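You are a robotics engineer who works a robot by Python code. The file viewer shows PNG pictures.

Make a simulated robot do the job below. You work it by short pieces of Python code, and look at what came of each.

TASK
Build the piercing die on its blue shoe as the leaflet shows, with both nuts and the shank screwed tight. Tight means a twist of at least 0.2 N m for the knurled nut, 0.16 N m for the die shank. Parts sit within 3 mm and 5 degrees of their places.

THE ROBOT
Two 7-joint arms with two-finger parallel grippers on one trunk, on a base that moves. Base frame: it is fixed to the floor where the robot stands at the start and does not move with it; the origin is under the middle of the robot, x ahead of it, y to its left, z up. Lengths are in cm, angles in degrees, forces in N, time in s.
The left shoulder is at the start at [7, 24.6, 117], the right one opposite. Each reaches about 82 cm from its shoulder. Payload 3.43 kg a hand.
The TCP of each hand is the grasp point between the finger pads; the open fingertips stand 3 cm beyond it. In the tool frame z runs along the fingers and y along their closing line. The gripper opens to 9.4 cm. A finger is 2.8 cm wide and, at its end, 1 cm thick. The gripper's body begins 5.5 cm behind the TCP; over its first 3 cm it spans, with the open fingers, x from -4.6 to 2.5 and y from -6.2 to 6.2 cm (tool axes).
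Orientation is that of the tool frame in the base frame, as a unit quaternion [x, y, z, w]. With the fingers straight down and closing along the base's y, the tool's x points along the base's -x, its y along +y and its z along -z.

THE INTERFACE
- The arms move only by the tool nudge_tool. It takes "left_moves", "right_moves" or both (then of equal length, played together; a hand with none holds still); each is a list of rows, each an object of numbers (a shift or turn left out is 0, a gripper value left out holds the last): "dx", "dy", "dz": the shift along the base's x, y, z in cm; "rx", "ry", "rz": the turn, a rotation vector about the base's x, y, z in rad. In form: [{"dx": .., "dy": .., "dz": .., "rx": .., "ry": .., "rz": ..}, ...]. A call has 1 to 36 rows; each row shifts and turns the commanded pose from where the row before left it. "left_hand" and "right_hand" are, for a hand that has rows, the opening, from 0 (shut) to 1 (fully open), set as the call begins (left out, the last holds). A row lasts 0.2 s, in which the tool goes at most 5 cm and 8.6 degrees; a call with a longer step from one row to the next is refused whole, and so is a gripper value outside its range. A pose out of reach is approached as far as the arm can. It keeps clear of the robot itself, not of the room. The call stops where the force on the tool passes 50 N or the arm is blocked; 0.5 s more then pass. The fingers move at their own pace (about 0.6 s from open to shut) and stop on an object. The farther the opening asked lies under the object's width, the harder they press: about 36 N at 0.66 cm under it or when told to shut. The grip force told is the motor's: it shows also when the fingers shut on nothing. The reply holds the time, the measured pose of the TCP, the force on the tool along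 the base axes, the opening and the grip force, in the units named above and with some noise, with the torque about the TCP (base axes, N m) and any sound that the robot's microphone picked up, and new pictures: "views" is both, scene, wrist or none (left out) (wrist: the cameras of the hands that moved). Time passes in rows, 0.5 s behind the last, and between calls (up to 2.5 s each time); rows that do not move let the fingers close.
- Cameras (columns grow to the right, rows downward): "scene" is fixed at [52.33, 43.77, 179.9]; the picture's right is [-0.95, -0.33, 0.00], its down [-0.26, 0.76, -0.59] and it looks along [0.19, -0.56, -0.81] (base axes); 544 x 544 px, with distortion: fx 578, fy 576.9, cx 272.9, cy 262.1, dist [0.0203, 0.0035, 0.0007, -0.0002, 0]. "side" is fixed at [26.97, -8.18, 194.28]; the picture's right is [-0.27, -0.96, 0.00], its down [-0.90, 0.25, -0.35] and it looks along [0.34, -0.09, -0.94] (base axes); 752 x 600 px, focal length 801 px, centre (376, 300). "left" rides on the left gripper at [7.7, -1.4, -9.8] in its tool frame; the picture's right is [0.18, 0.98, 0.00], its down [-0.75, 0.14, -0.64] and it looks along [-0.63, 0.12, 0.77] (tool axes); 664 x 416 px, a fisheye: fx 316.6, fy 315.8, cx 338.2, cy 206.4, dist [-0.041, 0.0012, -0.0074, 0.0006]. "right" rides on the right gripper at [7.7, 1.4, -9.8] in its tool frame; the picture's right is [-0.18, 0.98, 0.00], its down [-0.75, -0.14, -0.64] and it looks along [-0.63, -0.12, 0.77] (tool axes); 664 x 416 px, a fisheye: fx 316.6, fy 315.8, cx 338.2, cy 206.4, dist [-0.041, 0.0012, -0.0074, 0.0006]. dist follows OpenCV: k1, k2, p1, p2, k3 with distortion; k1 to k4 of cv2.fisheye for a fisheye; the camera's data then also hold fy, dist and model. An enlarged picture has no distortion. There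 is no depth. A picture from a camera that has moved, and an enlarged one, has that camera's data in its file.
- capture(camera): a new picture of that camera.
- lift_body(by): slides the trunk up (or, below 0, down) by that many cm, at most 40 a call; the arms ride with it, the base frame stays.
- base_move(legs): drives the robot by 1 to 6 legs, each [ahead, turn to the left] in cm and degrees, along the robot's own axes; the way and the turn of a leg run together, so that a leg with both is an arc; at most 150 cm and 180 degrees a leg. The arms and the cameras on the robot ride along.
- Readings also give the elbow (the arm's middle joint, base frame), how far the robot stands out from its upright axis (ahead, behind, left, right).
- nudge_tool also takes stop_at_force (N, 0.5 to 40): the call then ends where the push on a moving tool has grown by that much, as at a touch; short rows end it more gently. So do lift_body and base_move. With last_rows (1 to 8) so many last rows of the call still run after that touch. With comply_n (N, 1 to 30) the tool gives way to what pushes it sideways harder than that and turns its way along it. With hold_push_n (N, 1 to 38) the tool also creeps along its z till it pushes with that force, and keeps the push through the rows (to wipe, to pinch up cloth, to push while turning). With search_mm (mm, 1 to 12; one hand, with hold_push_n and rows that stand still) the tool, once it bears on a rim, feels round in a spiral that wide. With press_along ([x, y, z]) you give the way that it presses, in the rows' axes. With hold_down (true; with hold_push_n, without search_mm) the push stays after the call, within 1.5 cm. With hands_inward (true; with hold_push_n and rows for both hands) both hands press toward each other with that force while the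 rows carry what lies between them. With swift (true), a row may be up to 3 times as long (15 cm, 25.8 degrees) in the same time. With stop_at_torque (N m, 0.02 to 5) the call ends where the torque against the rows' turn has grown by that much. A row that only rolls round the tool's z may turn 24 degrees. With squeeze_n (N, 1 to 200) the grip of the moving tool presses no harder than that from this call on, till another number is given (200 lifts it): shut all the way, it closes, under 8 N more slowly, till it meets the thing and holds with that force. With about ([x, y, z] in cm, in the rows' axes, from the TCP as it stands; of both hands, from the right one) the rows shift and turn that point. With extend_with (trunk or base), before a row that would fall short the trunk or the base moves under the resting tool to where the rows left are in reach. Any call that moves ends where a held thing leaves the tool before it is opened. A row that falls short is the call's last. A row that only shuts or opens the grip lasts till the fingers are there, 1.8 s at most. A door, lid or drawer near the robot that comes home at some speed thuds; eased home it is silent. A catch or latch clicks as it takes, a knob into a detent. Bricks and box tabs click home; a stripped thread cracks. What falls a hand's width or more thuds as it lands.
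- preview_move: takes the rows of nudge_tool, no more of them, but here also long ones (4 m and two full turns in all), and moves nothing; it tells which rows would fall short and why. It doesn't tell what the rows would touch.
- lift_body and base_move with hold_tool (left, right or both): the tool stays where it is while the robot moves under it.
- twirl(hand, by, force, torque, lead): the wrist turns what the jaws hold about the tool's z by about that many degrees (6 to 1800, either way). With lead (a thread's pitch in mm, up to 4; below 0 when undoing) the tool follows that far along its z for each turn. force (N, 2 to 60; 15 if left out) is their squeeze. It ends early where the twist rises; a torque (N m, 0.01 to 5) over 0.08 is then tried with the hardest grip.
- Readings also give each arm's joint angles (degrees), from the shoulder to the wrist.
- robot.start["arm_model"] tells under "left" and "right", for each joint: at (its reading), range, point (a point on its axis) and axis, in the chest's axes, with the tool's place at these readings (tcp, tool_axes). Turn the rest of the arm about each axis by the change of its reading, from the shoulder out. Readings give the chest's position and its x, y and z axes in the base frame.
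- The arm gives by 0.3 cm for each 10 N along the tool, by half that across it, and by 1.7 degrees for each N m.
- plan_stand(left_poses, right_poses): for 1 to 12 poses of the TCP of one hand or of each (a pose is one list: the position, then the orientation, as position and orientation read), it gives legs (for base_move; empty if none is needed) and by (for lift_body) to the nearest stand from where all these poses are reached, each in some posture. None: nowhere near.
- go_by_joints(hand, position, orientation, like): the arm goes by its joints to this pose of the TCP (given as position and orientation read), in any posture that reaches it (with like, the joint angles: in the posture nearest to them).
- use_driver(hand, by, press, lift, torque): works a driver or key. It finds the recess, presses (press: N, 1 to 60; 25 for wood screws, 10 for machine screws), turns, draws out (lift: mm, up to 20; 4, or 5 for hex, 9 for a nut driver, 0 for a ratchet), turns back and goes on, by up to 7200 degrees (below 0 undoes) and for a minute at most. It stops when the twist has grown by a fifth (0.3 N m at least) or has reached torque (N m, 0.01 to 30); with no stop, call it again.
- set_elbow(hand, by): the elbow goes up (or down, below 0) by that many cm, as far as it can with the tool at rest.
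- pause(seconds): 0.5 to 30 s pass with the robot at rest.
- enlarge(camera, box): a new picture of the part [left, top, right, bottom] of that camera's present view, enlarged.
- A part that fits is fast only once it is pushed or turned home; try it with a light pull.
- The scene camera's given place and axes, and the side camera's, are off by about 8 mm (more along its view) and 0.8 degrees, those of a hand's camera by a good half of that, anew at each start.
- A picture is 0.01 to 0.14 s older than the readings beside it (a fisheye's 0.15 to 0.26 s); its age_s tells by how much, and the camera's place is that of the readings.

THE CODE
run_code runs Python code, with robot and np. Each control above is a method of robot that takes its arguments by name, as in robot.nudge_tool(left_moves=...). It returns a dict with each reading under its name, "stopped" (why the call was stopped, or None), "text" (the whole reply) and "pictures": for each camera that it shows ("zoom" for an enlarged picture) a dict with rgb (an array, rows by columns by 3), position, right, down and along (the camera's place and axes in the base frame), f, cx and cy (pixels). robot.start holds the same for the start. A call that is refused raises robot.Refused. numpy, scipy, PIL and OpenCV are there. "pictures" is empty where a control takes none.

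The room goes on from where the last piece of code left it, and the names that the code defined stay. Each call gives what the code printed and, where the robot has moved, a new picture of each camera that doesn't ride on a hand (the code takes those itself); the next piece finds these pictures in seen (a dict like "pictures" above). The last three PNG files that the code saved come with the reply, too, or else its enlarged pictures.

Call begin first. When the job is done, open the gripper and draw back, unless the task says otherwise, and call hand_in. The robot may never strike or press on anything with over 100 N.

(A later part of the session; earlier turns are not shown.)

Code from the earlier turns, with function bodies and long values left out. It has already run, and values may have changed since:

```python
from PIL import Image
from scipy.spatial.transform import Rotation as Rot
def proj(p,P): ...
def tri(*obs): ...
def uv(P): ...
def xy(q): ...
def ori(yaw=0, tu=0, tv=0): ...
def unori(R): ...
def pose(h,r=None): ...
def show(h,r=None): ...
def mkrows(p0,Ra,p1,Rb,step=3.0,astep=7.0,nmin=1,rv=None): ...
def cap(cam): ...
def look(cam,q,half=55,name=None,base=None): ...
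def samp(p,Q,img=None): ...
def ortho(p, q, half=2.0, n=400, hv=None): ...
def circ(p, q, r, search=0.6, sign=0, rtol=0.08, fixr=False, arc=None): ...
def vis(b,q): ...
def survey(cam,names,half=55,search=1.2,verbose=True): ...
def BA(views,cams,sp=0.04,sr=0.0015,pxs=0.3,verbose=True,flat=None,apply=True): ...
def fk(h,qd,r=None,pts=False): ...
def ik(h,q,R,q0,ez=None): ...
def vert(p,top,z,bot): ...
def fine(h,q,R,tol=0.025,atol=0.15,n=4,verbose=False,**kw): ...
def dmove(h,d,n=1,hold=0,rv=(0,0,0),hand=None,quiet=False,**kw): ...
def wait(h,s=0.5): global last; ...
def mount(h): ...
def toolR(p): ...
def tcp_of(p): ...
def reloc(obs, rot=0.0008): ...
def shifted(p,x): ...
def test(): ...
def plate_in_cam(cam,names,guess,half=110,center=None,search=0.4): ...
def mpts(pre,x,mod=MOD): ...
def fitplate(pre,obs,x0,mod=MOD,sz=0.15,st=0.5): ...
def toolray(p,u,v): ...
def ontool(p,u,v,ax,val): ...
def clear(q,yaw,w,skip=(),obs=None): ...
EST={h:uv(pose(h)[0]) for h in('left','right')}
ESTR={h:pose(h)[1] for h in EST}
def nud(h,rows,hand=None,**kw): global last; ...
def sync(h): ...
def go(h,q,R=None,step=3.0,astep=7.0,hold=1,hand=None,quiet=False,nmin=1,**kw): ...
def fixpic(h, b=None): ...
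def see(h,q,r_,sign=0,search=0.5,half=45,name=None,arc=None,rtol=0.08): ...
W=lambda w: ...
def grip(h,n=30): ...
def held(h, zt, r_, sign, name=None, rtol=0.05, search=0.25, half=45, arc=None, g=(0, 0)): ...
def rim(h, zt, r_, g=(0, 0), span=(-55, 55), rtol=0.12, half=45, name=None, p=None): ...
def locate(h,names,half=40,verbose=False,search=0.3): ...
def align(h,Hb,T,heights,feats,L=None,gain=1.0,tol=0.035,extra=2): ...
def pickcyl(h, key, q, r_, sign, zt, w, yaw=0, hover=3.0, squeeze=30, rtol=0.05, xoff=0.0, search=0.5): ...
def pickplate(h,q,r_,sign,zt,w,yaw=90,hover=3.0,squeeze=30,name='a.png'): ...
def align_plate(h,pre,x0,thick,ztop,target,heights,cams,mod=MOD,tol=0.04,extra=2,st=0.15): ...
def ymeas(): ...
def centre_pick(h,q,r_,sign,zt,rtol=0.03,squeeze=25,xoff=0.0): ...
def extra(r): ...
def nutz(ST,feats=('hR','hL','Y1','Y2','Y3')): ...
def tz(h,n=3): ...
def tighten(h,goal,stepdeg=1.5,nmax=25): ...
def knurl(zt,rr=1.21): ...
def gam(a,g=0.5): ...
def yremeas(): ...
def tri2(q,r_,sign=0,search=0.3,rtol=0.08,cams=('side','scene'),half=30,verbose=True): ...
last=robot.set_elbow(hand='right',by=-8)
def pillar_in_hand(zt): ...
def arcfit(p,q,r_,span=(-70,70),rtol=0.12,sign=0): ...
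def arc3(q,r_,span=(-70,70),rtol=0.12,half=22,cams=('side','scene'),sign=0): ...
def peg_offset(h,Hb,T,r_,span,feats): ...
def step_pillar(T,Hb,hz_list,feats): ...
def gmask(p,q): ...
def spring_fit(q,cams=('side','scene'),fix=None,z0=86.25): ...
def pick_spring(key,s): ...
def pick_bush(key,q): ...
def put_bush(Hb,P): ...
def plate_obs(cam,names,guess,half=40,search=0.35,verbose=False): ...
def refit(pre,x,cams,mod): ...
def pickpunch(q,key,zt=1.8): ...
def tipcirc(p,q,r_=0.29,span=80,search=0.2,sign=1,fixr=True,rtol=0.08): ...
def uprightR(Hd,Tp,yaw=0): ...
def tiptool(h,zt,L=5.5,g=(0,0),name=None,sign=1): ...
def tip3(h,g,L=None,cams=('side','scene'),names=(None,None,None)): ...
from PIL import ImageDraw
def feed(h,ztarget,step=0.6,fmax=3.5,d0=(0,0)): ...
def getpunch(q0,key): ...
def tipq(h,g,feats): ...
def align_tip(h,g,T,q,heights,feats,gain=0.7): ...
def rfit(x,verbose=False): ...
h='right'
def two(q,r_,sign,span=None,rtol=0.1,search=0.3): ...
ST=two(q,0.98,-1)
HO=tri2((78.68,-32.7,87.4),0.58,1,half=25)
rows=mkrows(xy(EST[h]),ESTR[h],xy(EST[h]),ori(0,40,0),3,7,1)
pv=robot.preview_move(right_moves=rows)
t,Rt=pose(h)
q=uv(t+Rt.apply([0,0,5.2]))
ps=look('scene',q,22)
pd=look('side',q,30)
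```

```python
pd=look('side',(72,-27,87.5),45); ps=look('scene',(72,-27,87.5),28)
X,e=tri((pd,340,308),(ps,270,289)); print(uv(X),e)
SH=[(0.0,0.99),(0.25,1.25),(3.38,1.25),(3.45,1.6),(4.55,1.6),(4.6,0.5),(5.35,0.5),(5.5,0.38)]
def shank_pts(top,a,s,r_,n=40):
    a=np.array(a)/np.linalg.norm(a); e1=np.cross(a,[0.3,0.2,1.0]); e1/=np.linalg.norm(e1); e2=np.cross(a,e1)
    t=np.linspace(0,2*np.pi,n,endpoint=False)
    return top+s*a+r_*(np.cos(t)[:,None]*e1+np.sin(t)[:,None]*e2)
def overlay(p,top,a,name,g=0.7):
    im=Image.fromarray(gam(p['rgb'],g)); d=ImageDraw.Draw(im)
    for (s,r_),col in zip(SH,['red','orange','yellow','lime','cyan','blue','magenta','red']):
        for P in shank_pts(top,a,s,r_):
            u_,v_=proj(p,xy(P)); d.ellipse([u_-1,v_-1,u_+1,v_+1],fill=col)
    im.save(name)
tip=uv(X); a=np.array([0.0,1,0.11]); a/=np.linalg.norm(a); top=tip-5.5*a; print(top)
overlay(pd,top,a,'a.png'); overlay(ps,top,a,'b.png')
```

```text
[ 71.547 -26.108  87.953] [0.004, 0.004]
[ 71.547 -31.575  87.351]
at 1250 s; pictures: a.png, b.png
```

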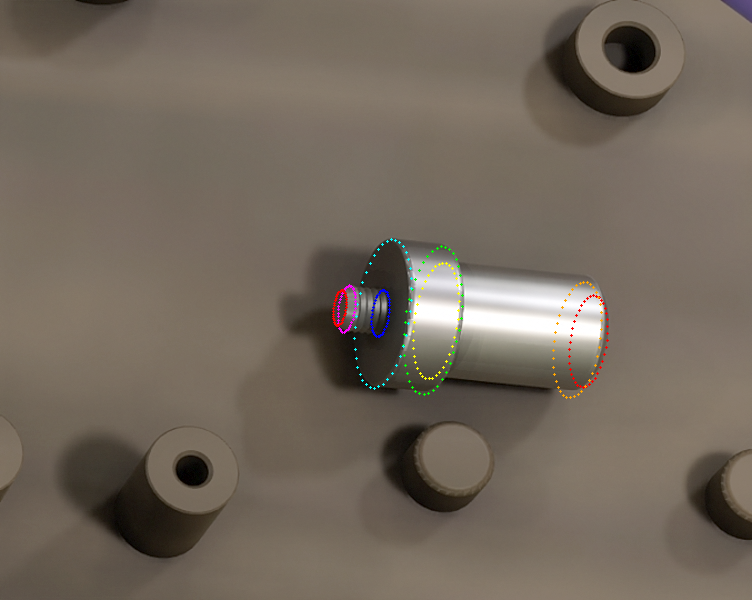

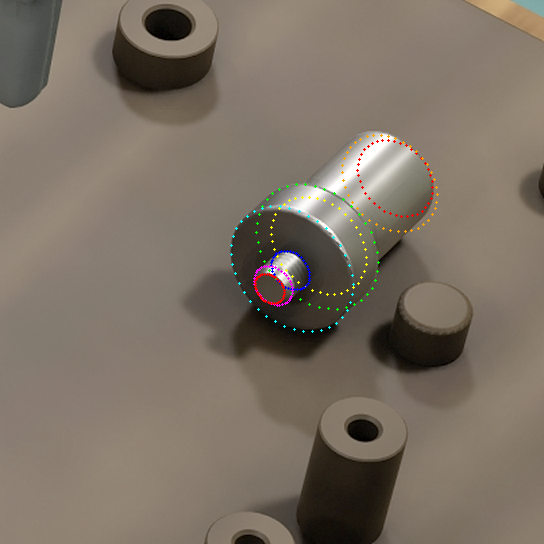

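```python
a=np.array([-0.03,1,0.10]); a/=np.linalg.norm(a); top=tip-5.5*a; print(top)
overlay(pd,top,a,'a.png'); overlay(ps,top,a,'b.png')
def Raxes(xx,zz):
    xx=xy(np.array(xx,float)); zz=xy(np.array(zz,float)); yy=np.cross(zz,xx); return Rot.from_matrix(np.c_[xx,yy,zz])
Z=np.array([0,0,1.]); ah=a*[1,1,0]; ah/=np.linalg.norm(ah); al=np.radians(32)
tz_=np.sin(al)*ah-np.cos(al)*Z; tx_=-(np.cos(al)*ah+np.sin(al)*Z); Rp=Raxes(tx_,tz_)
ftip=np.r_[(top+2.0*ah)[:2],86.23+0.99]; Pp=ftip-3*tz_; print('TCP',Pp,unori(Rp))
a_t=Rp.inv().apply(xy(a)); top_t=Rp.inv().apply(xy(top-Pp)); print(a_t,top_t)
def Rplace(psi):
    d=np.array([np.cos(np.radians(psi)),np.sin(np.radians(psi)),0]); be=np.arccos(a_t[2])
    return Raxes(np.cos(be)*d+np.sin(be)*Z,np.sin(be)*d-np.cos(be)*Z)
def path(wps):
    rows=[]; p,R=xy(EST[h]),ESTR[h]
    for q,R2 in wps:
        rv=(R2*R.inv()).as_rotvec(); d=xy(q)-p; n=max(1,int(np.ceil(np.linalg.norm(rv)/0.4)))
        rows+=[dict(dx=d[0]/n,dy=d[1]/n,dz=d[2]/n,rx=rv[0]/n,ry=rv[1]/n,rz=rv[2]/n)]*n; p,R=xy(q),R2
    return rows
for psi in (0,20,45,-30):
    Rq=Rplace(psi); Pq=np.array([78.63,-32.67,91.8])-uv(Rq.apply(top_t))
    wps=[((71.6,-33,104),ori(90)),(Pp+[0,0,6],Rp),(Pp,Rp),(Pp+[0,0,6],Rp),((73,-31,97),ori(91.7)),((74,-31,97),ori(180+psi)),(Pq+[0,0,3],Rq),(Pq,Rq)]
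    rows=path(wps); print(psi,Pq,len(rows),uv(Rq.apply(a_t)),robot.preview_move(right_moves=rows)['text'][:500])
```

```text
[ 71.711 -31.578  87.406]
TCP [ 71.699 -31.168  89.764] [91.718 31.986  0.96 ]
[-0.897 -0.     0.443] [ 1.598 -0.     1.783]
0 [ 76.324 -32.67   91.157] 18 [-0. -0. -1.] every row is in reach
20 [ 76.463 -33.459  91.157] 19 [-0. -0. -1.] every row is in reach
45 [ 76.999 -34.301  91.157] 20 [-0.  0. -1.] right hand would fall short: row 17, 18, 19, 20 (row 17: joint 3, 7 at its end (1 is at the shoulder); short by 0.4 cm and 3.0 degrees; another posture of the arm reaches the last pose; with extend_with the robot looks for a place from which the rows are in reach)
-30 [ 76.633 -31.517  91.157] 17 [ 0.  0. -1.] every row is in reach
at 1250 s; pictures: scene, side, a.png, b.png
```

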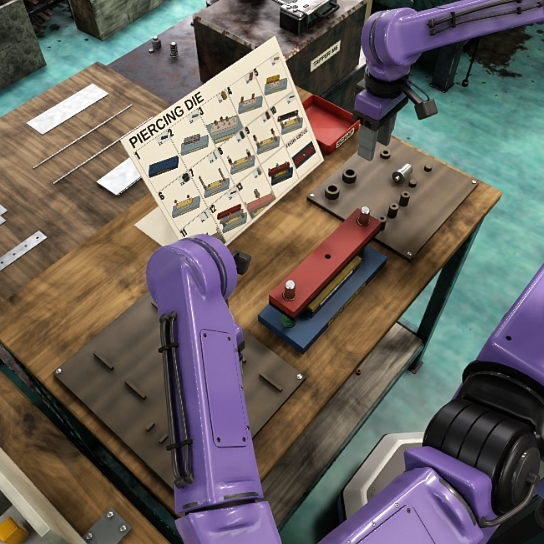

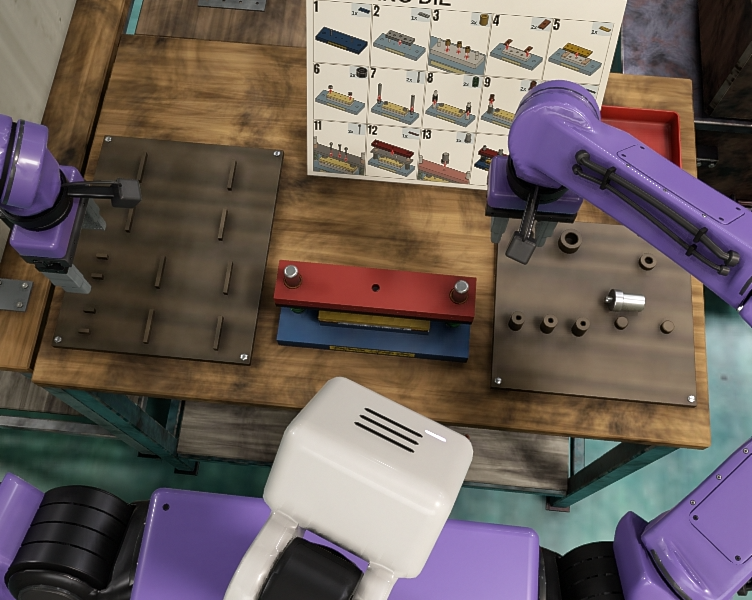

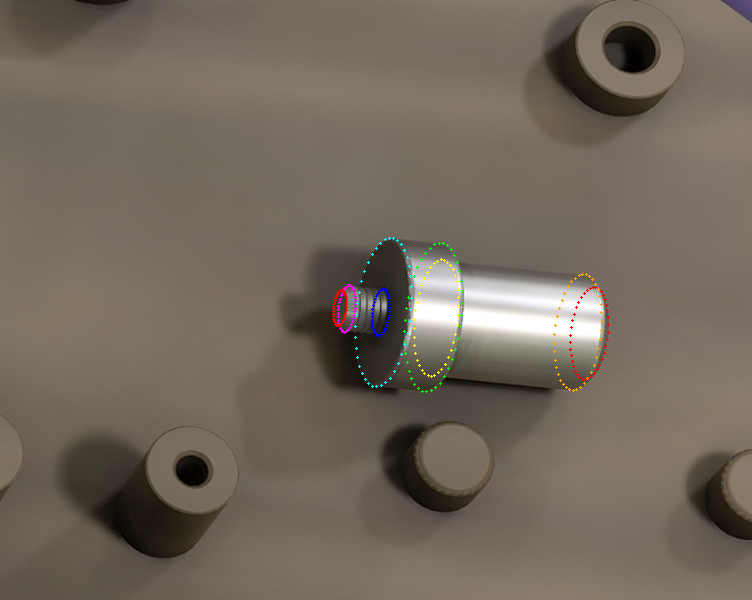

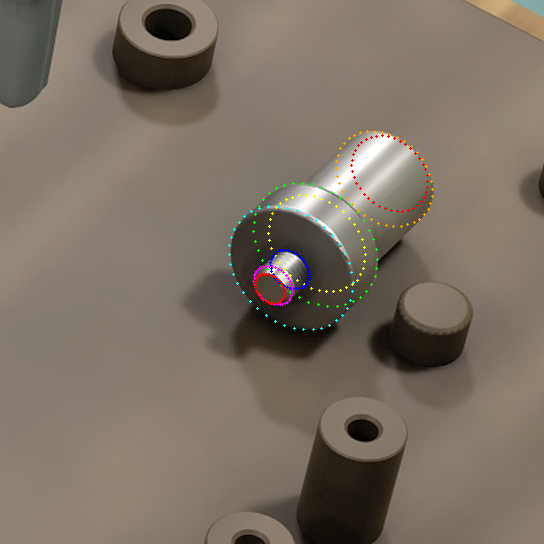

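```python
go(h,(71.6,-32,106),ori(90),hand=W(3.1),quiet=True)
r=go(h,Pp+[0,0,6],Rp,step=2,hold=2,stop_at_force=8); print(last['right_joint angles'],uv(last['right_elbow']))
r=go(h,Pp+[0,0,3.2],Rp,step=1,hold=2,stop_at_force=5)
b,x0=fixpic(h); pw=shifted(look(h,top+2*a,75,None,b),x0); overlay(pw,top,a,'a.png')
def fingers(p,w,name=None,im=None):
    t,Rt=pose(h); im=im or Image.fromarray(gam(p['rgb'],0.7)); d=ImageDraw.Draw(im)
    for s in(1,-1):
        P=[proj(p,t+Rt.apply([xx,s*yy,3.0])) for xx,yy in ((-1.4,w/2),(1.4,w/2),(1.4,w/2+1),(-1.4,w/2+1),(-1.4,w/2))]
        d.line([tuple(k) for k in P],fill='white')
    if name: im.save(name)
look('side',top+2*a+[0,0,1],45,'b.png'); look('scene',top+2*a+[0,0,1],30,'c.png');
```

```text
right uvz [ 71.455 -31.384  95.72 ] ypr [91.56 31.84  0.71] F [-0.5  0.9 -0.5] T [-0.01  0.02  0.01] w 3.11 gf 0.0 stop None
[109.1, 74.1, 58.7, 89.6, -26.6, -86.6, -61.9] [ 39.137 -45.678 119.11 ]
right uvz [ 71.641 -31.226  93.06 ] ypr [91.56 31.84  0.71] F [-0.2  0.3  0.5] T [0.02 0.02 0.01] w 3.11 gf 0.0 stop None
at 1260 s; pictures: scene, side, a.png, b.png, c.png
```

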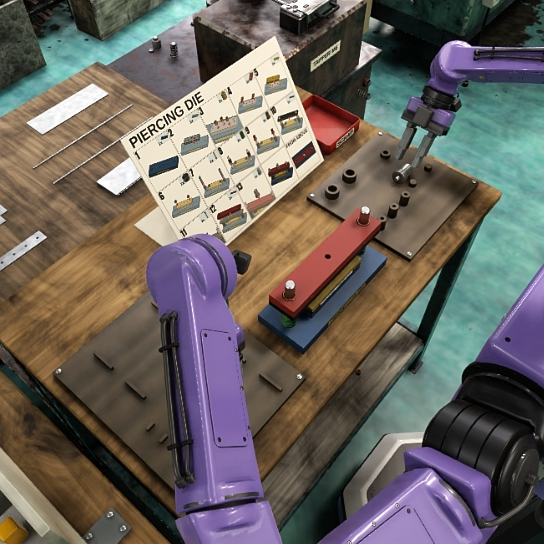

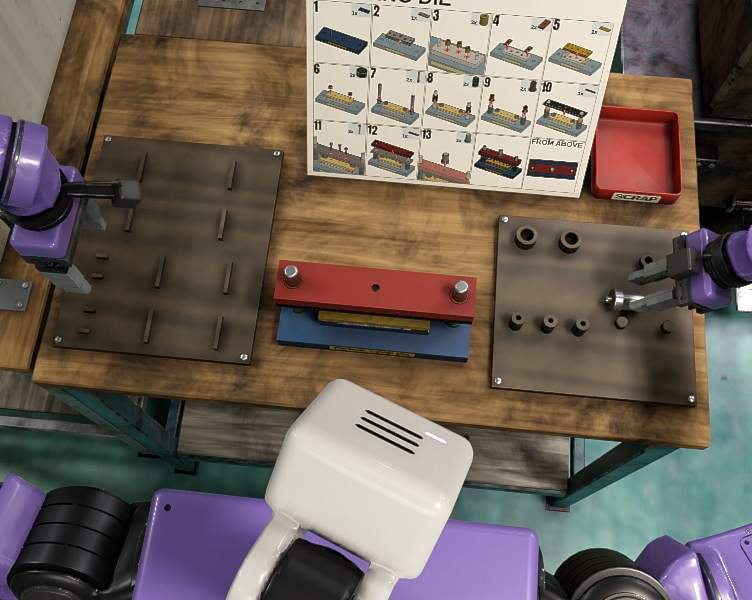

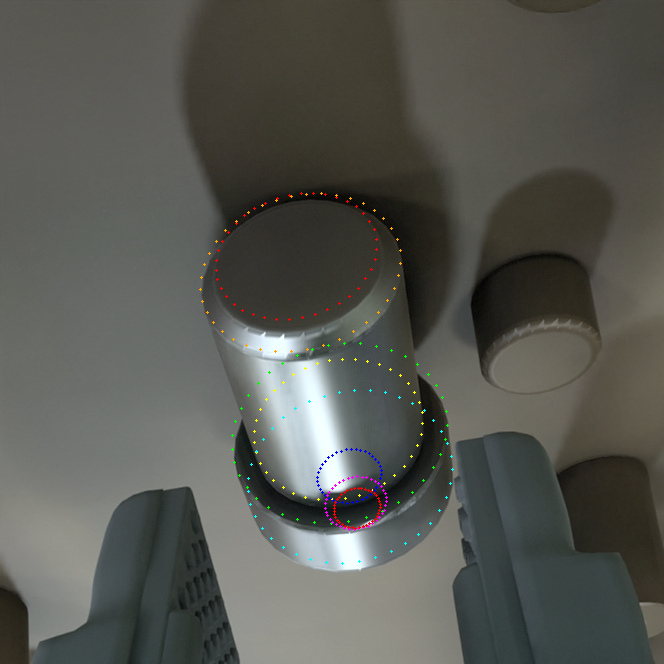

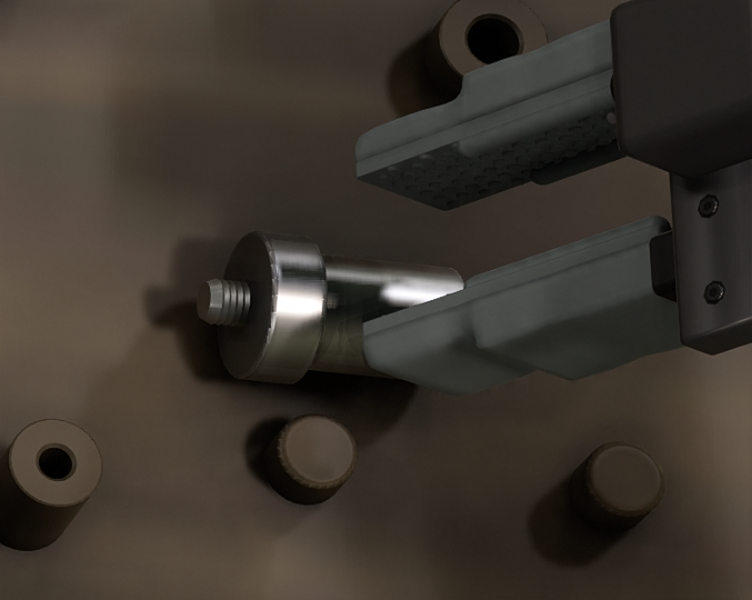

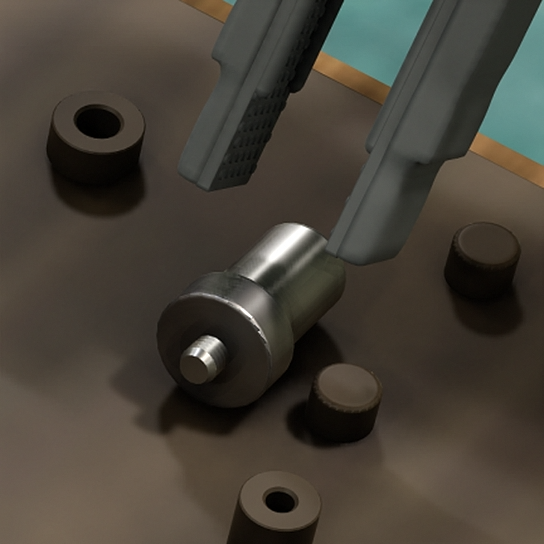

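```python
r=go(h,Pp+[0.03,0,1.2],Rp,step=0.5,hold=2,stop_at_force=3)
if not r['stopped']: r=go(h,Pp+[0.03,0,0.0],Rp,step=0.3,hold=2,stop_at_force=3)
b,x0=fixpic(h); pw=shifted(look(h,top+2*a,75,None,b),x0); overlay(pw,top,a,'a.png')
look('side',top+2*a+[0,0,1],35,'b.png'); look('scene',top+2*a+[0,0,1],25,'c.png');
```

```text
right uvz [ 71.865 -31.225  90.88 ] ypr [91.96 32.27  1.25] F [-0.2 -0.1  0.4] T [-0.03 -0.01  0.01] w 3.11 gf 0.1 stop None
right uvz [ 71.721 -31.131  89.78 ] ypr [91.89 32.34  1.16] F [-0.1  0.6  0.6] T [ 0.02 -0.02 -0.01] w 3.11 gf 0.0 stop None
at 1263 s; pictures: scene, side, a.png, b.png, c.png
```

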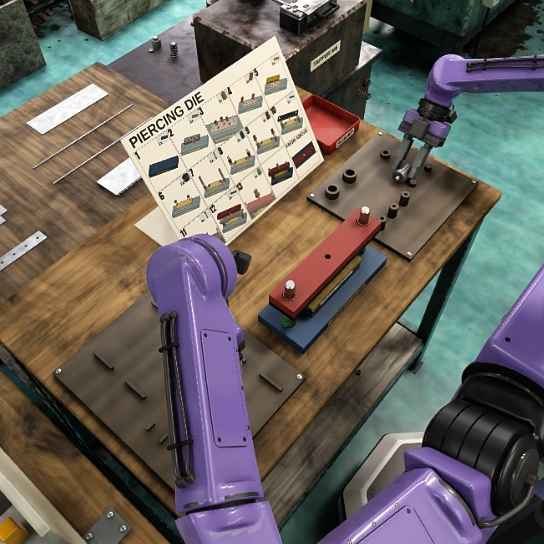

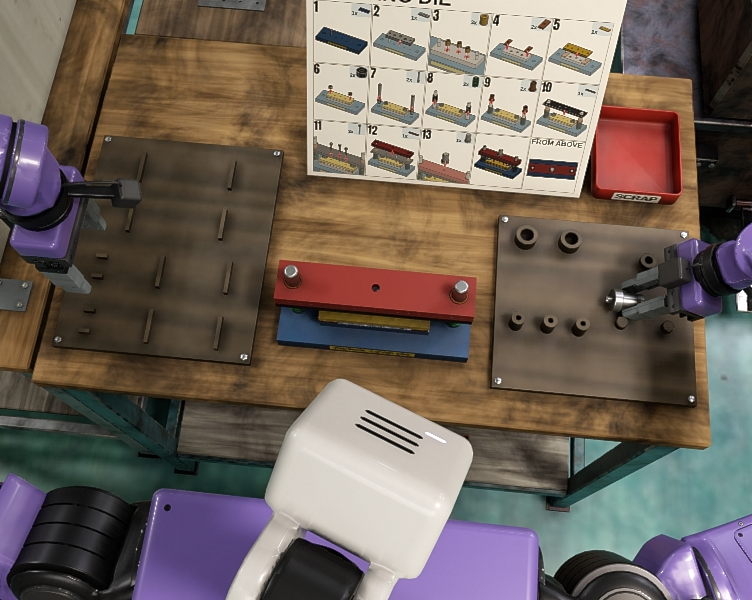

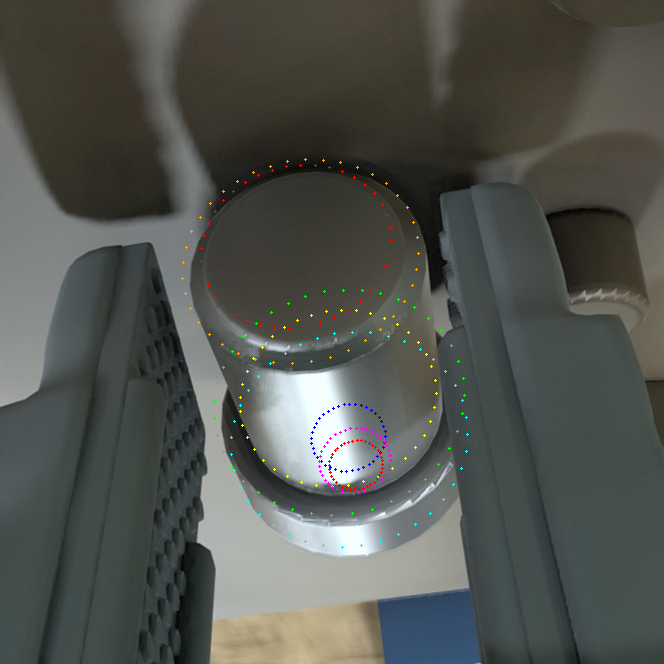

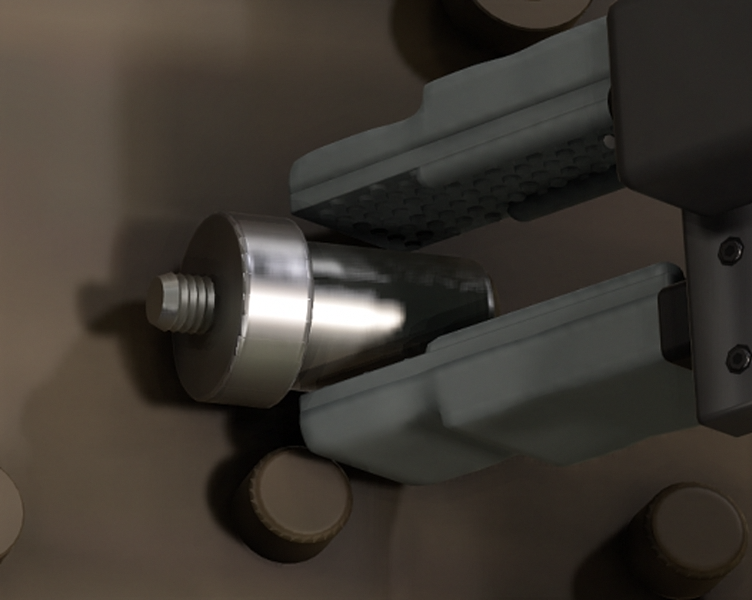

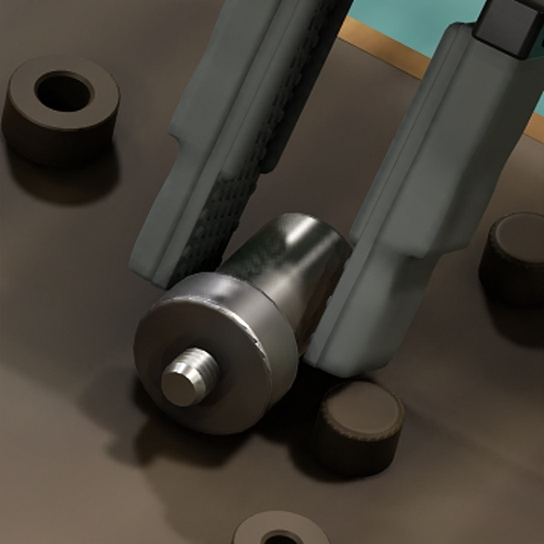

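```python
r=dmove(h,(-0.04,-0.05,-0.17),n=3,hold=2,stop_at_force=2.5)
grip(h,30)
def slow(h,q,R=None,v=0.6,w=3.0,hold=2,quiet=False,**kw):
    # eased move: peak v cm and w degrees per row
    p,Ra=xy(EST[h]),ESTR[h]; R=Ra if R is None else R
    d=xy(q)-p; rv=(R*Ra.inv()).as_rotvec(); N=max(np.linalg.norm(d)/v,np.degrees(np.linalg.norm(rv))/w)
    parts=max(1,int(np.ceil(N/28)))
    for _ in range(parts):
        n=max(2,int(np.ceil(N/parts))+3); wt=np.minimum(1,np.minimum(np.arange(n)+1,n-np.arange(n))/4.); wt=wt/wt.sum()/parts
        rows=[dict(dx=d[0]*k,dy=d[1]*k,dz=d[2]*k,rx=rv[0]*k,ry=rv[1]*k,rz=rv[2]*k) for k in wt]+[{}]*hold
        r=nud(h,rows,None,**kw)
        if r['stopped']: break
    if not quiet: show(h)
    return r
def wpic(name=None,half=75,g=(0.3,0,2.6)):
    b=cap(h); t,Rt=tcp_of(b); p=look(h,uv(t+Rt.apply(g)),half,None,b)
    if name: Image.fromarray(gam(p['rgb'],0.7)).save(name)
    return p
p0=wpic('a.png')
slow(h,EST[h]+[0,0,1.0],v=0.25)
p1=wpic('b.png'); look('side',top+2*a+[0,0,2],35,'c.png');
```

```text
>> stopped in row 5 (right hand): the force on the tool changed by as much as was asked; the commanded pose now lies on the row's line, as far along as the tool got
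right uvz [ 71.779 -31.28   89.75 ] ypr [91.86 32.44  1.25] F [-0.5 -0.2  0.4] T [ 0.04 -0.   -0.01] w 3.09 gf 0.1 stop stopped in row 5 (right hand): the force on the tool changed by as much as was asked; the commanded pose now lies on the row's line, as far along as the tool got
right uvz [ 71.748 -31.281  89.76 ] ypr [91.96 32.33  1.34] F [-0.5  0.   0.3] T [-0.    0.03  0.02] w 2.42 gf 28.2 stop None
right uvz [ 71.887 -31.281  90.62 ] ypr [91.96 32.24  1.41] F [-0.7 -0.3 -2.1] T [-0.05 -0.01  0.02] w 2.42 gf 27.2 stop None
at 1268 s; pictures: scene, side, a.png, b.png, c.png
```

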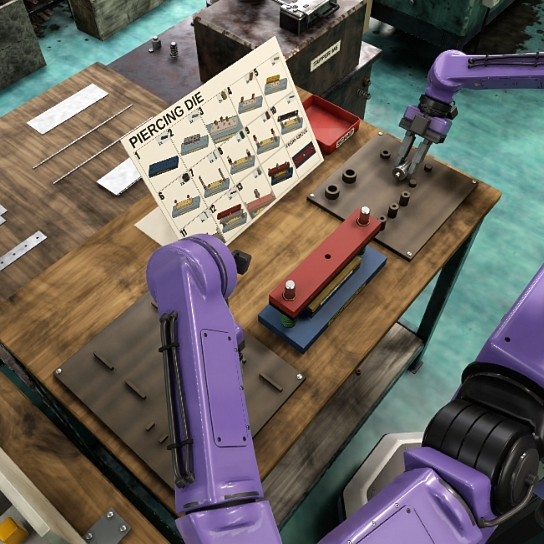

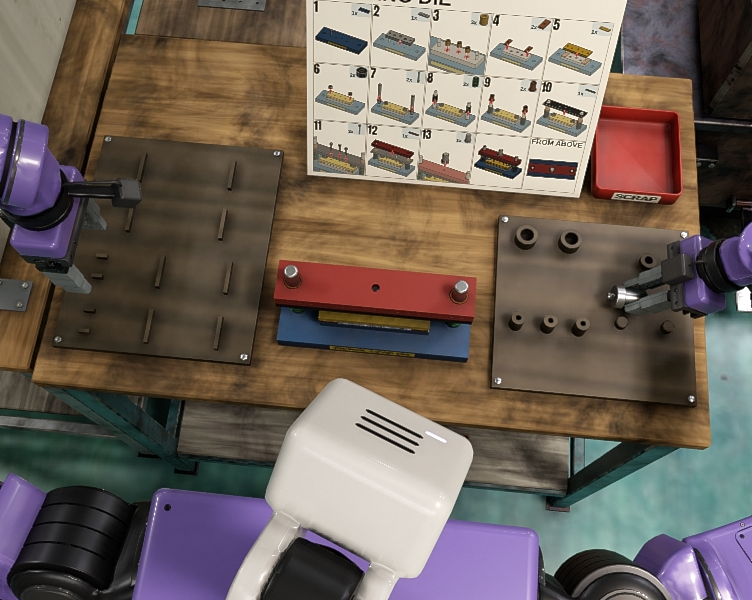

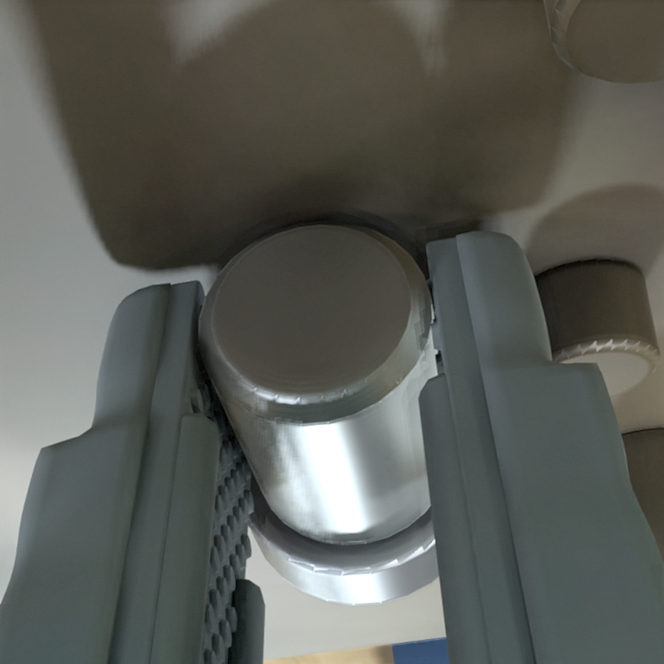

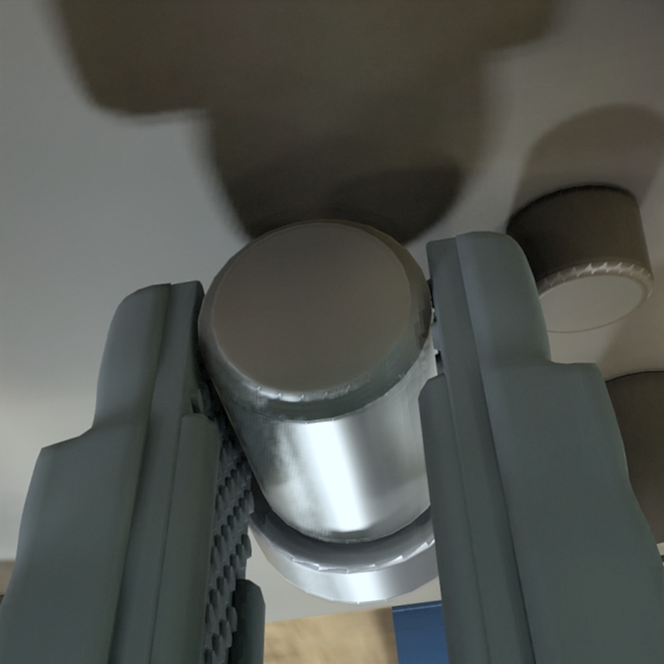

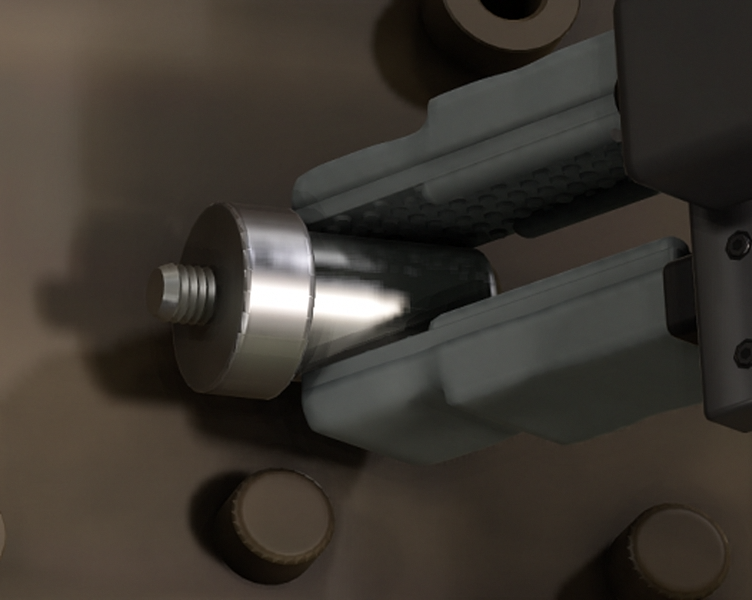

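```python
r=slow(h,(73,-31.3,93.0),v=0.5); assert not r['stopped']
r=slow(h,(75,-31.5,93.7),ori(91.7),v=0.5,w=3.0); assert not r['stopped']
wpic('a.png')
r=slow(h,(75.5,-32,93.7),ori(180),v=0.5,w=3.5); assert not r['stopped']
wpic('b.png'); print(last['right_joint angles'],uv(last['right_elbow']))
```

```text
right uvz [ 72.89  -31.128  92.92 ] ypr [91.96 32.24  1.41] F [-0.3 -0.2 -1.5] T [-0.05  0.04 -0.01] w 2.42 gf 27.5 stop None
right uvz [ 74.999 -31.533  93.68 ] ypr [91.98  0.13  0.19] F [-0.2  0.2 -2.6] T [-0.07 -0.03  0.01] w 2.42 gf 27.6 stop None
right uvz [ 75.401 -31.934  93.7  ] ypr [179.77   0.09   0.13] F [-0.3  0.5 -1.9] T [ 0.02  0.01 -0.01] w 2.42 gf 28.3 stop None
[106.8, 61.9, 62.0, 90.2, -54.5, -92.0, -127.3] [ 44.638 -43.159 119.53 ]
at 1280 s; pictures: scene, side, a.png, b.png
```

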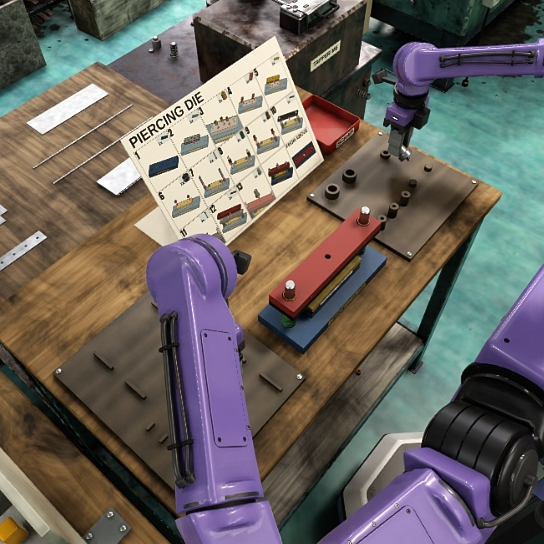

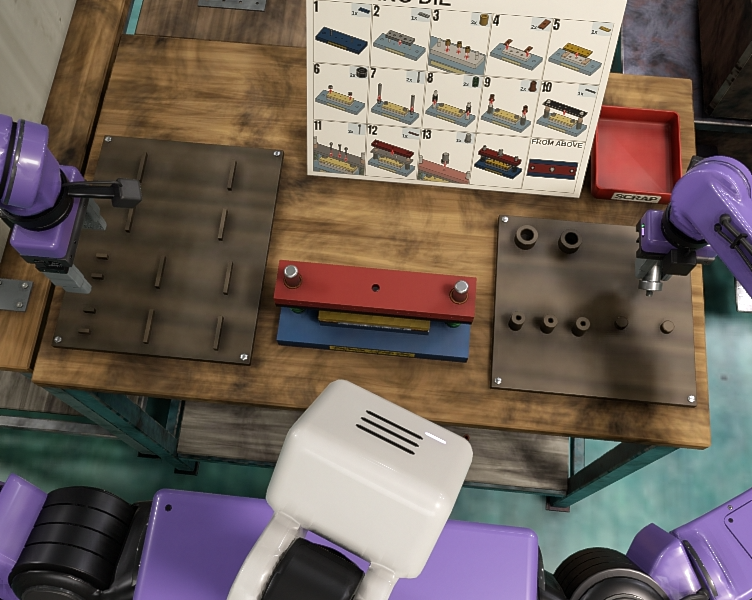

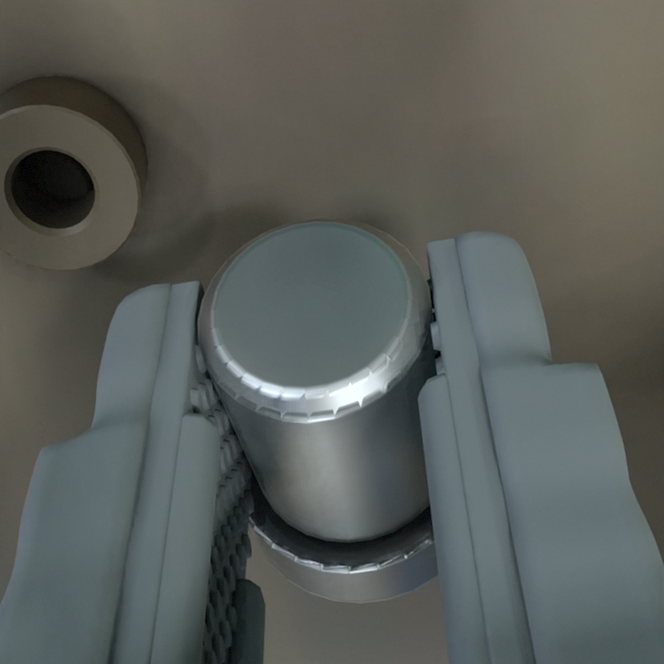

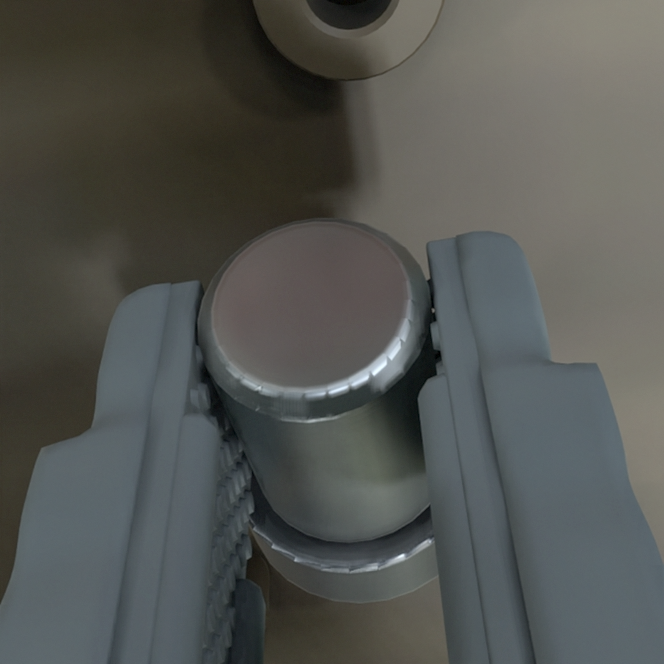

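```python
Rq=Rplace(-8); Pq=np.array([78.63,-32.67,91.8])-uv(Rq.apply(top_t))
print(robot.preview_move(right_moves=path([(Pq+[0,0,2.7],Rq),(Pq,Rq)]))['text'][:300])
r=slow(h,Pq+[0,0,2.7],Rq,v=0.5,w=2.5); assert not r['stopped']
print(last['right_joint angles'],uv(last['right_elbow']))
t,Rt=pose(h); top=uv(t+Rt.apply(top_t)); a=uv(Rt.apply(a_t)); print(top,a)
b,x0=fixpic(h); pw=shifted(look(h,top+3*a,75,None,b),x0); pd=look('side',top+4*a,35); ps=look('scene',top+4*a,25)
overlay(pw,top,a,'a.png'); overlay(pd,top,a,'b.png'); overlay(ps,top,a,'c.png')
```

```text
every row is in reach
right uvz [ 76.461 -32.371  93.87 ] ypr [172.02  -8.97 -63.12] F [ 0.4 -0.1 -2. ] T [0.01 0.03 0.02] w 2.42 gf 27.7 stop None
[124.8, -14.1, -26.7, 122.2, -31.3, 69.4, -165.0] [ 53.73  -12.925 130.71 ]
[ 78.743 -32.692  94.515] [ 0.001 -0.002 -1.   ]
at 1287 s; pictures: scene, side, a.png, b.png, c.png
```

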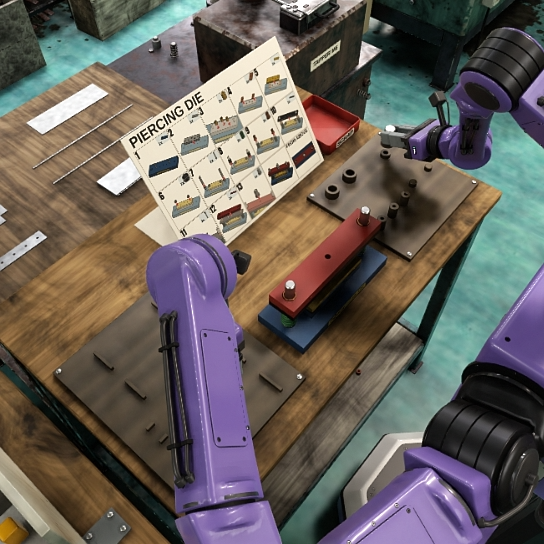

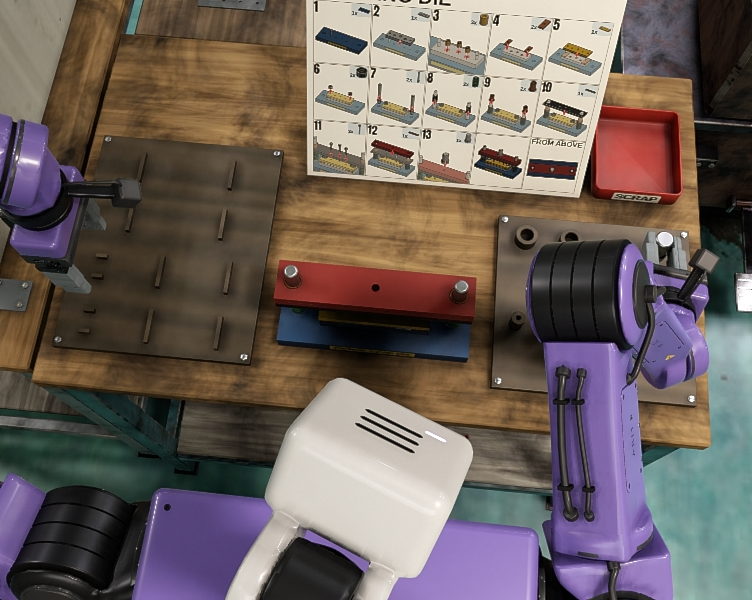

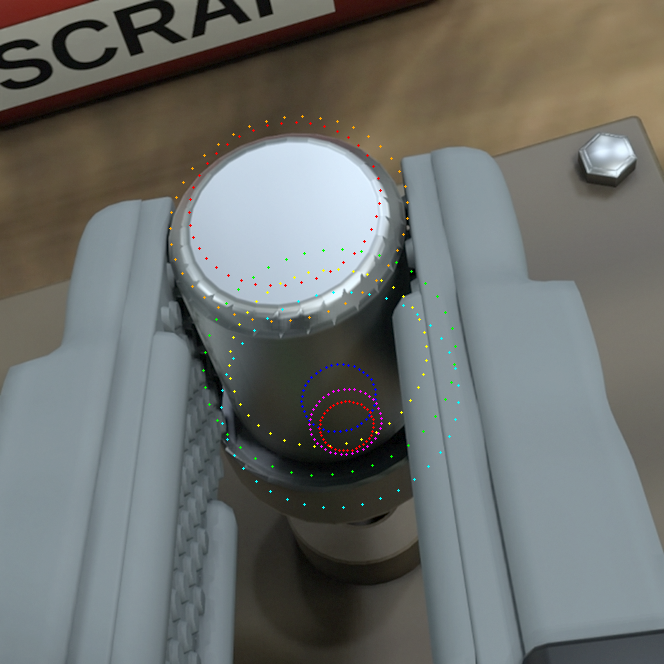

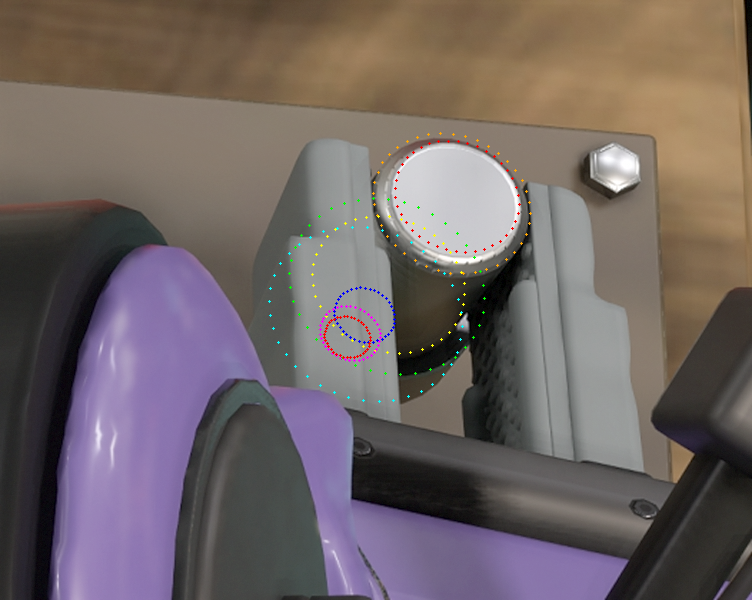

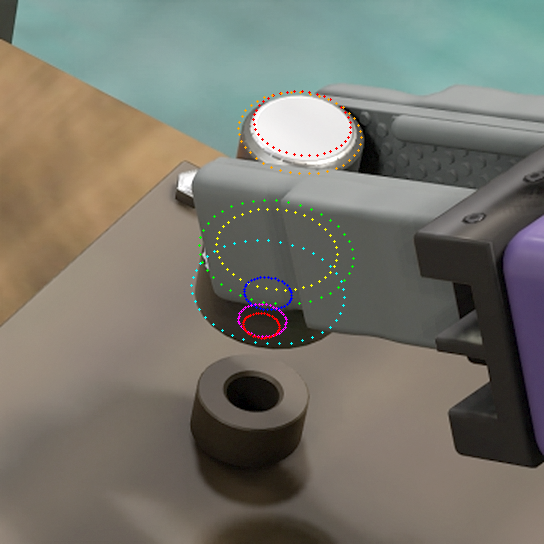

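```python
def shankpose(g,verbose=True,sidearc=True):
    tp=tri2(np.array(g,float),0.99,-1,search=0.35,rtol=0.06,half=25,verbose=verbose)
    out=[]
    for cam,hf,arc in (('scene',22,(-45,45)),('side',30,(5,45))):
        qf=tp+[0,0,-4.55]; p=look(cam,qf,hf); d=uv(p['position'])-qf; an=np.degrees(np.arctan2(d[1],d[0]))
        c=circ(p,qf,1.6,0,0,rtol=0.15,fixr=True,arc=(an+arc[0],an+arc[1]))
        if verbose: print('   ',cam,c and (c['q']-tp,c['n'],round(c['res'],4)))
        out.append((p,c))
    return tp,out
tp,out=shankpose(top+[-0.1,0,0])
overlay(out[0][0],tp,[0,0,-1],'b.png'); overlay(out[1][0],tp,[0,0,-1],'c.png')
b,x0=fixpic(h); pw=shifted(look(h,tp+[0,0,-3],75,None,b),x0)
c=circ(pw,tp,0.99,0.3,-1,rtol=0.06); print(c['q']-tp,c['r'],c['n'])
xs,e=reloc([(pw,c['px'],tp)]); pw=shifted(pw,xs); overlay(pw,tp,[0,0,-1],'a.png')
qf=tp+[0,0,-4.55]; d=uv(pw['position'])-qf; an=np.degrees(np.arctan2(d[1],d[0]))
c=circ(pw,qf,1.6,0,0,rtol=0.15,fixr=True,arc=(an-45,an+30)); print(c['q']-tp,c['n'],c['res']); print(HO)
```

```text
tri [ 78.729 -32.685  94.432] [0.002, 0.002] [(np.float64(1.017), 53, 0.0049), (np.float64(1.002), 60, 0.0086)]
    scene (array([-0.04, -0.02, -4.55]), 72, 0.0037)
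    side (array([-0.031, -0.075, -4.55 ]), 44, 0.0104)
[-0.114  0.024  0.   ] 1.0104304187353619 52
[-0.048  0.019 -4.55 ] 66 0.008802959811819333
[ 78.629 -32.671  87.187]
at 1287 s; pictures: b.png, c.png, a.png
```

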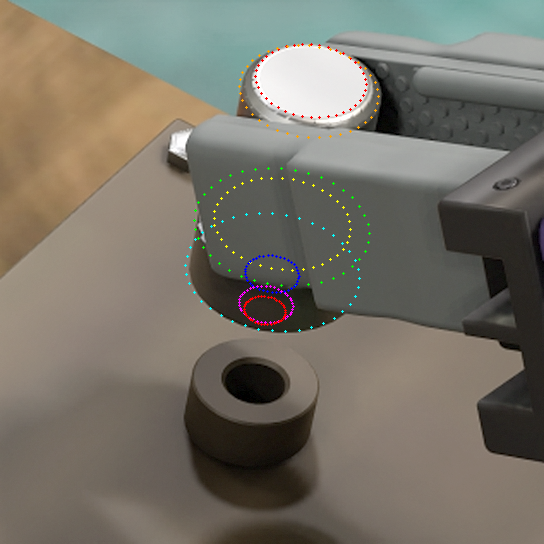

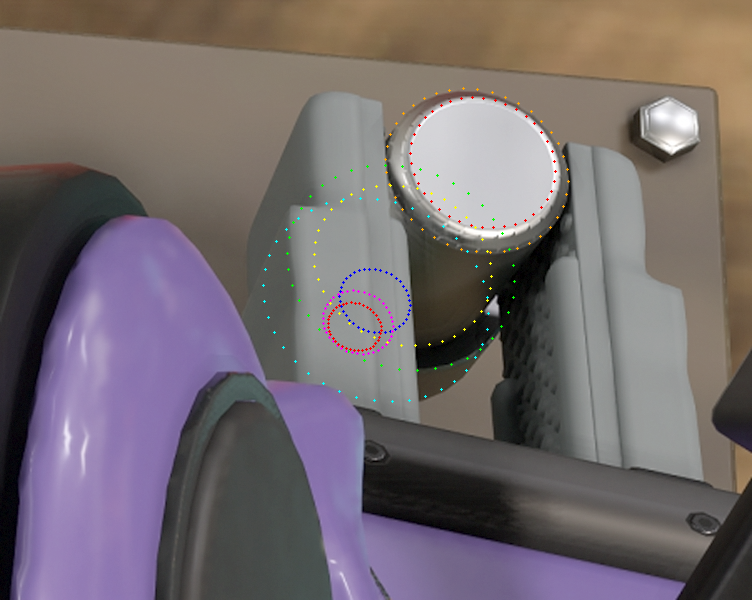

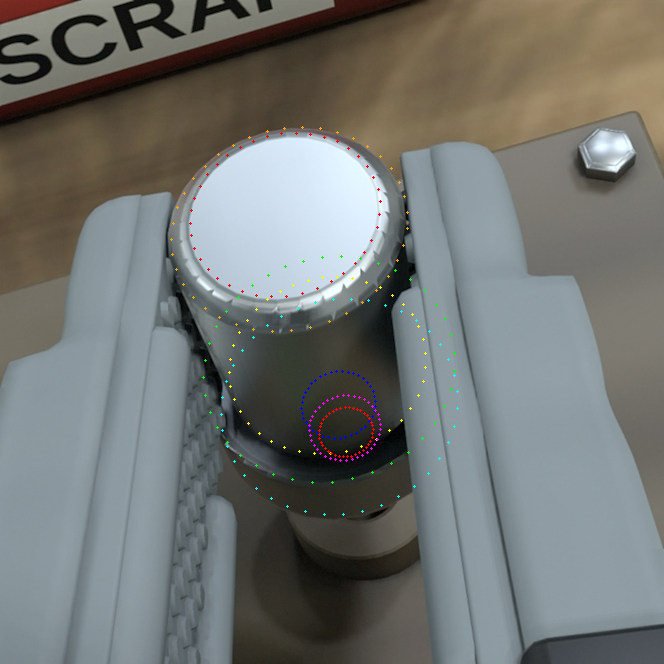

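```python
off=np.array([-0.04,-0.01,0])
for zt_ in (93.4,92.95):
    e=tp+off-HO; r=dmove(h,(-0.7*e[0],-0.7*e[1],zt_-tp[2]),n=4,hold=2,stop_at_force=4); assert not r['stopped']
    tp=tri2(np.array([HO[0],HO[1],zt_]),0.99,-1,search=0.3,rtol=0.06,half=25); print(tp+off-HO)
e=tp+off-HO
for i in range(8):
    r=dmove(h,(-0.6*e[0]*(i==0),-0.6*e[1]*(i==0),-0.17),n=2,hold=2,stop_at_force=4)
    if r['stopped'] or r['right_contact_force'][2]>1.0: break
tp=tri2(np.array([HO[0],HO[1],uv(pose(h)[0])[2]+0.56]),0.99,-1,search=0.3,rtol=0.06,half=25)
look('scene',tp+[0,0,-3],25,'a.png'); wpic('b.png');
```

```text
right uvz [ 76.228 -32.214  92.88 ] ypr [172.02  -8.97 -63.12] F [-0.7 -0.3 -3.1] T [-0.02  0.03  0.  ] w 2.42 gf 27.6 stop None
   tri [ 78.589 -32.625  93.458] [0.001, 0.001] [(np.float64(1.018), 53, 0.0062), (np.float64(1.005), 50, 0.0089)]
[-0.08   0.036  6.27 ]
right uvz [ 76.354 -32.401  92.32 ] ypr [172.02  -8.97 -63.12] F [-0.2  0.5 -2.4] T [-0.01  0.07  0.02] w 2.42 gf 27.7 stop None
   tri [ 78.697 -32.741  92.934] [0.001, 0.001] [(np.float64(1.014), 56, 0.0059), (np.float64(1.001), 57, 0.0077)]
[ 0.028 -0.08   5.746]
right uvz [ 76.244 -32.283  92.23 ] ypr [172.02  -8.99 -63.03] F [-0.8 -0.9 -2. ] T [-0.    0.09  0.03] w 2.42 gf 28.3 stop None
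right uvz [ 76.211 -32.307  91.85 ] ypr [172.15  -8.8  -63.04] F [ 0.1 -0.1 -1.8] T [0.01 0.03 0.  ] w 2.42 gf 27.4 stop None
right uvz [ 76.427 -32.255  91.88 ] ypr [172.02  -8.99 -63.03] F [-0.4  0.4 -1.7] T [-0.03  0.03 -0.03] w 2.42 gf 27.9 stop None
right uvz [ 76.363 -32.258  91.67 ] ypr [172.02  -8.97 -63.12] F [-0.2  0.  -1.9] T [-0.01  0.02  0.02] w 2.42 gf 27.6 stop None
right uvz [ 76.472 -32.345  91.46 ] ypr [172.02  -8.99 -63.03] F [-0.3  0.3 -2.3] T [0.03 0.04 0.01] w 2.42 gf 27.8 stop None
right uvz [ 76.407 -32.316  91.35 ] ypr [172.02  -9.09 -63.13] F [ 0.4 -0.  -1. ] T [-0.02  0.06 -0.03] w 2.42 gf 27.7 stop None
  >> stopped in row 4 (right hand): the force on the tool changed by as much as was asked; the commanded pose now lies on the row's line, as far along as the tool got
right uvz [ 76.422 -32.3    91.34 ] ypr [171.82  -9.31 -63.32] F [-0.2 -0.7  0.3] T [ 0.01 -0.03  0.03] w 2.42 gf 27.7 stop stopped in row 4 (right hand): the force on the tool changed by as much as was asked; the commanded pose now lies on the row's line, as far along as the tool got
   tri [ 78.686 -32.692  91.833] [0.004, 0.004] [(np.float64(1.019), 55, 0.0079), (np.float64(1.008), 53, 0.0078)]
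at 1297 s; pictures: scene, side, a.png, b.png
```

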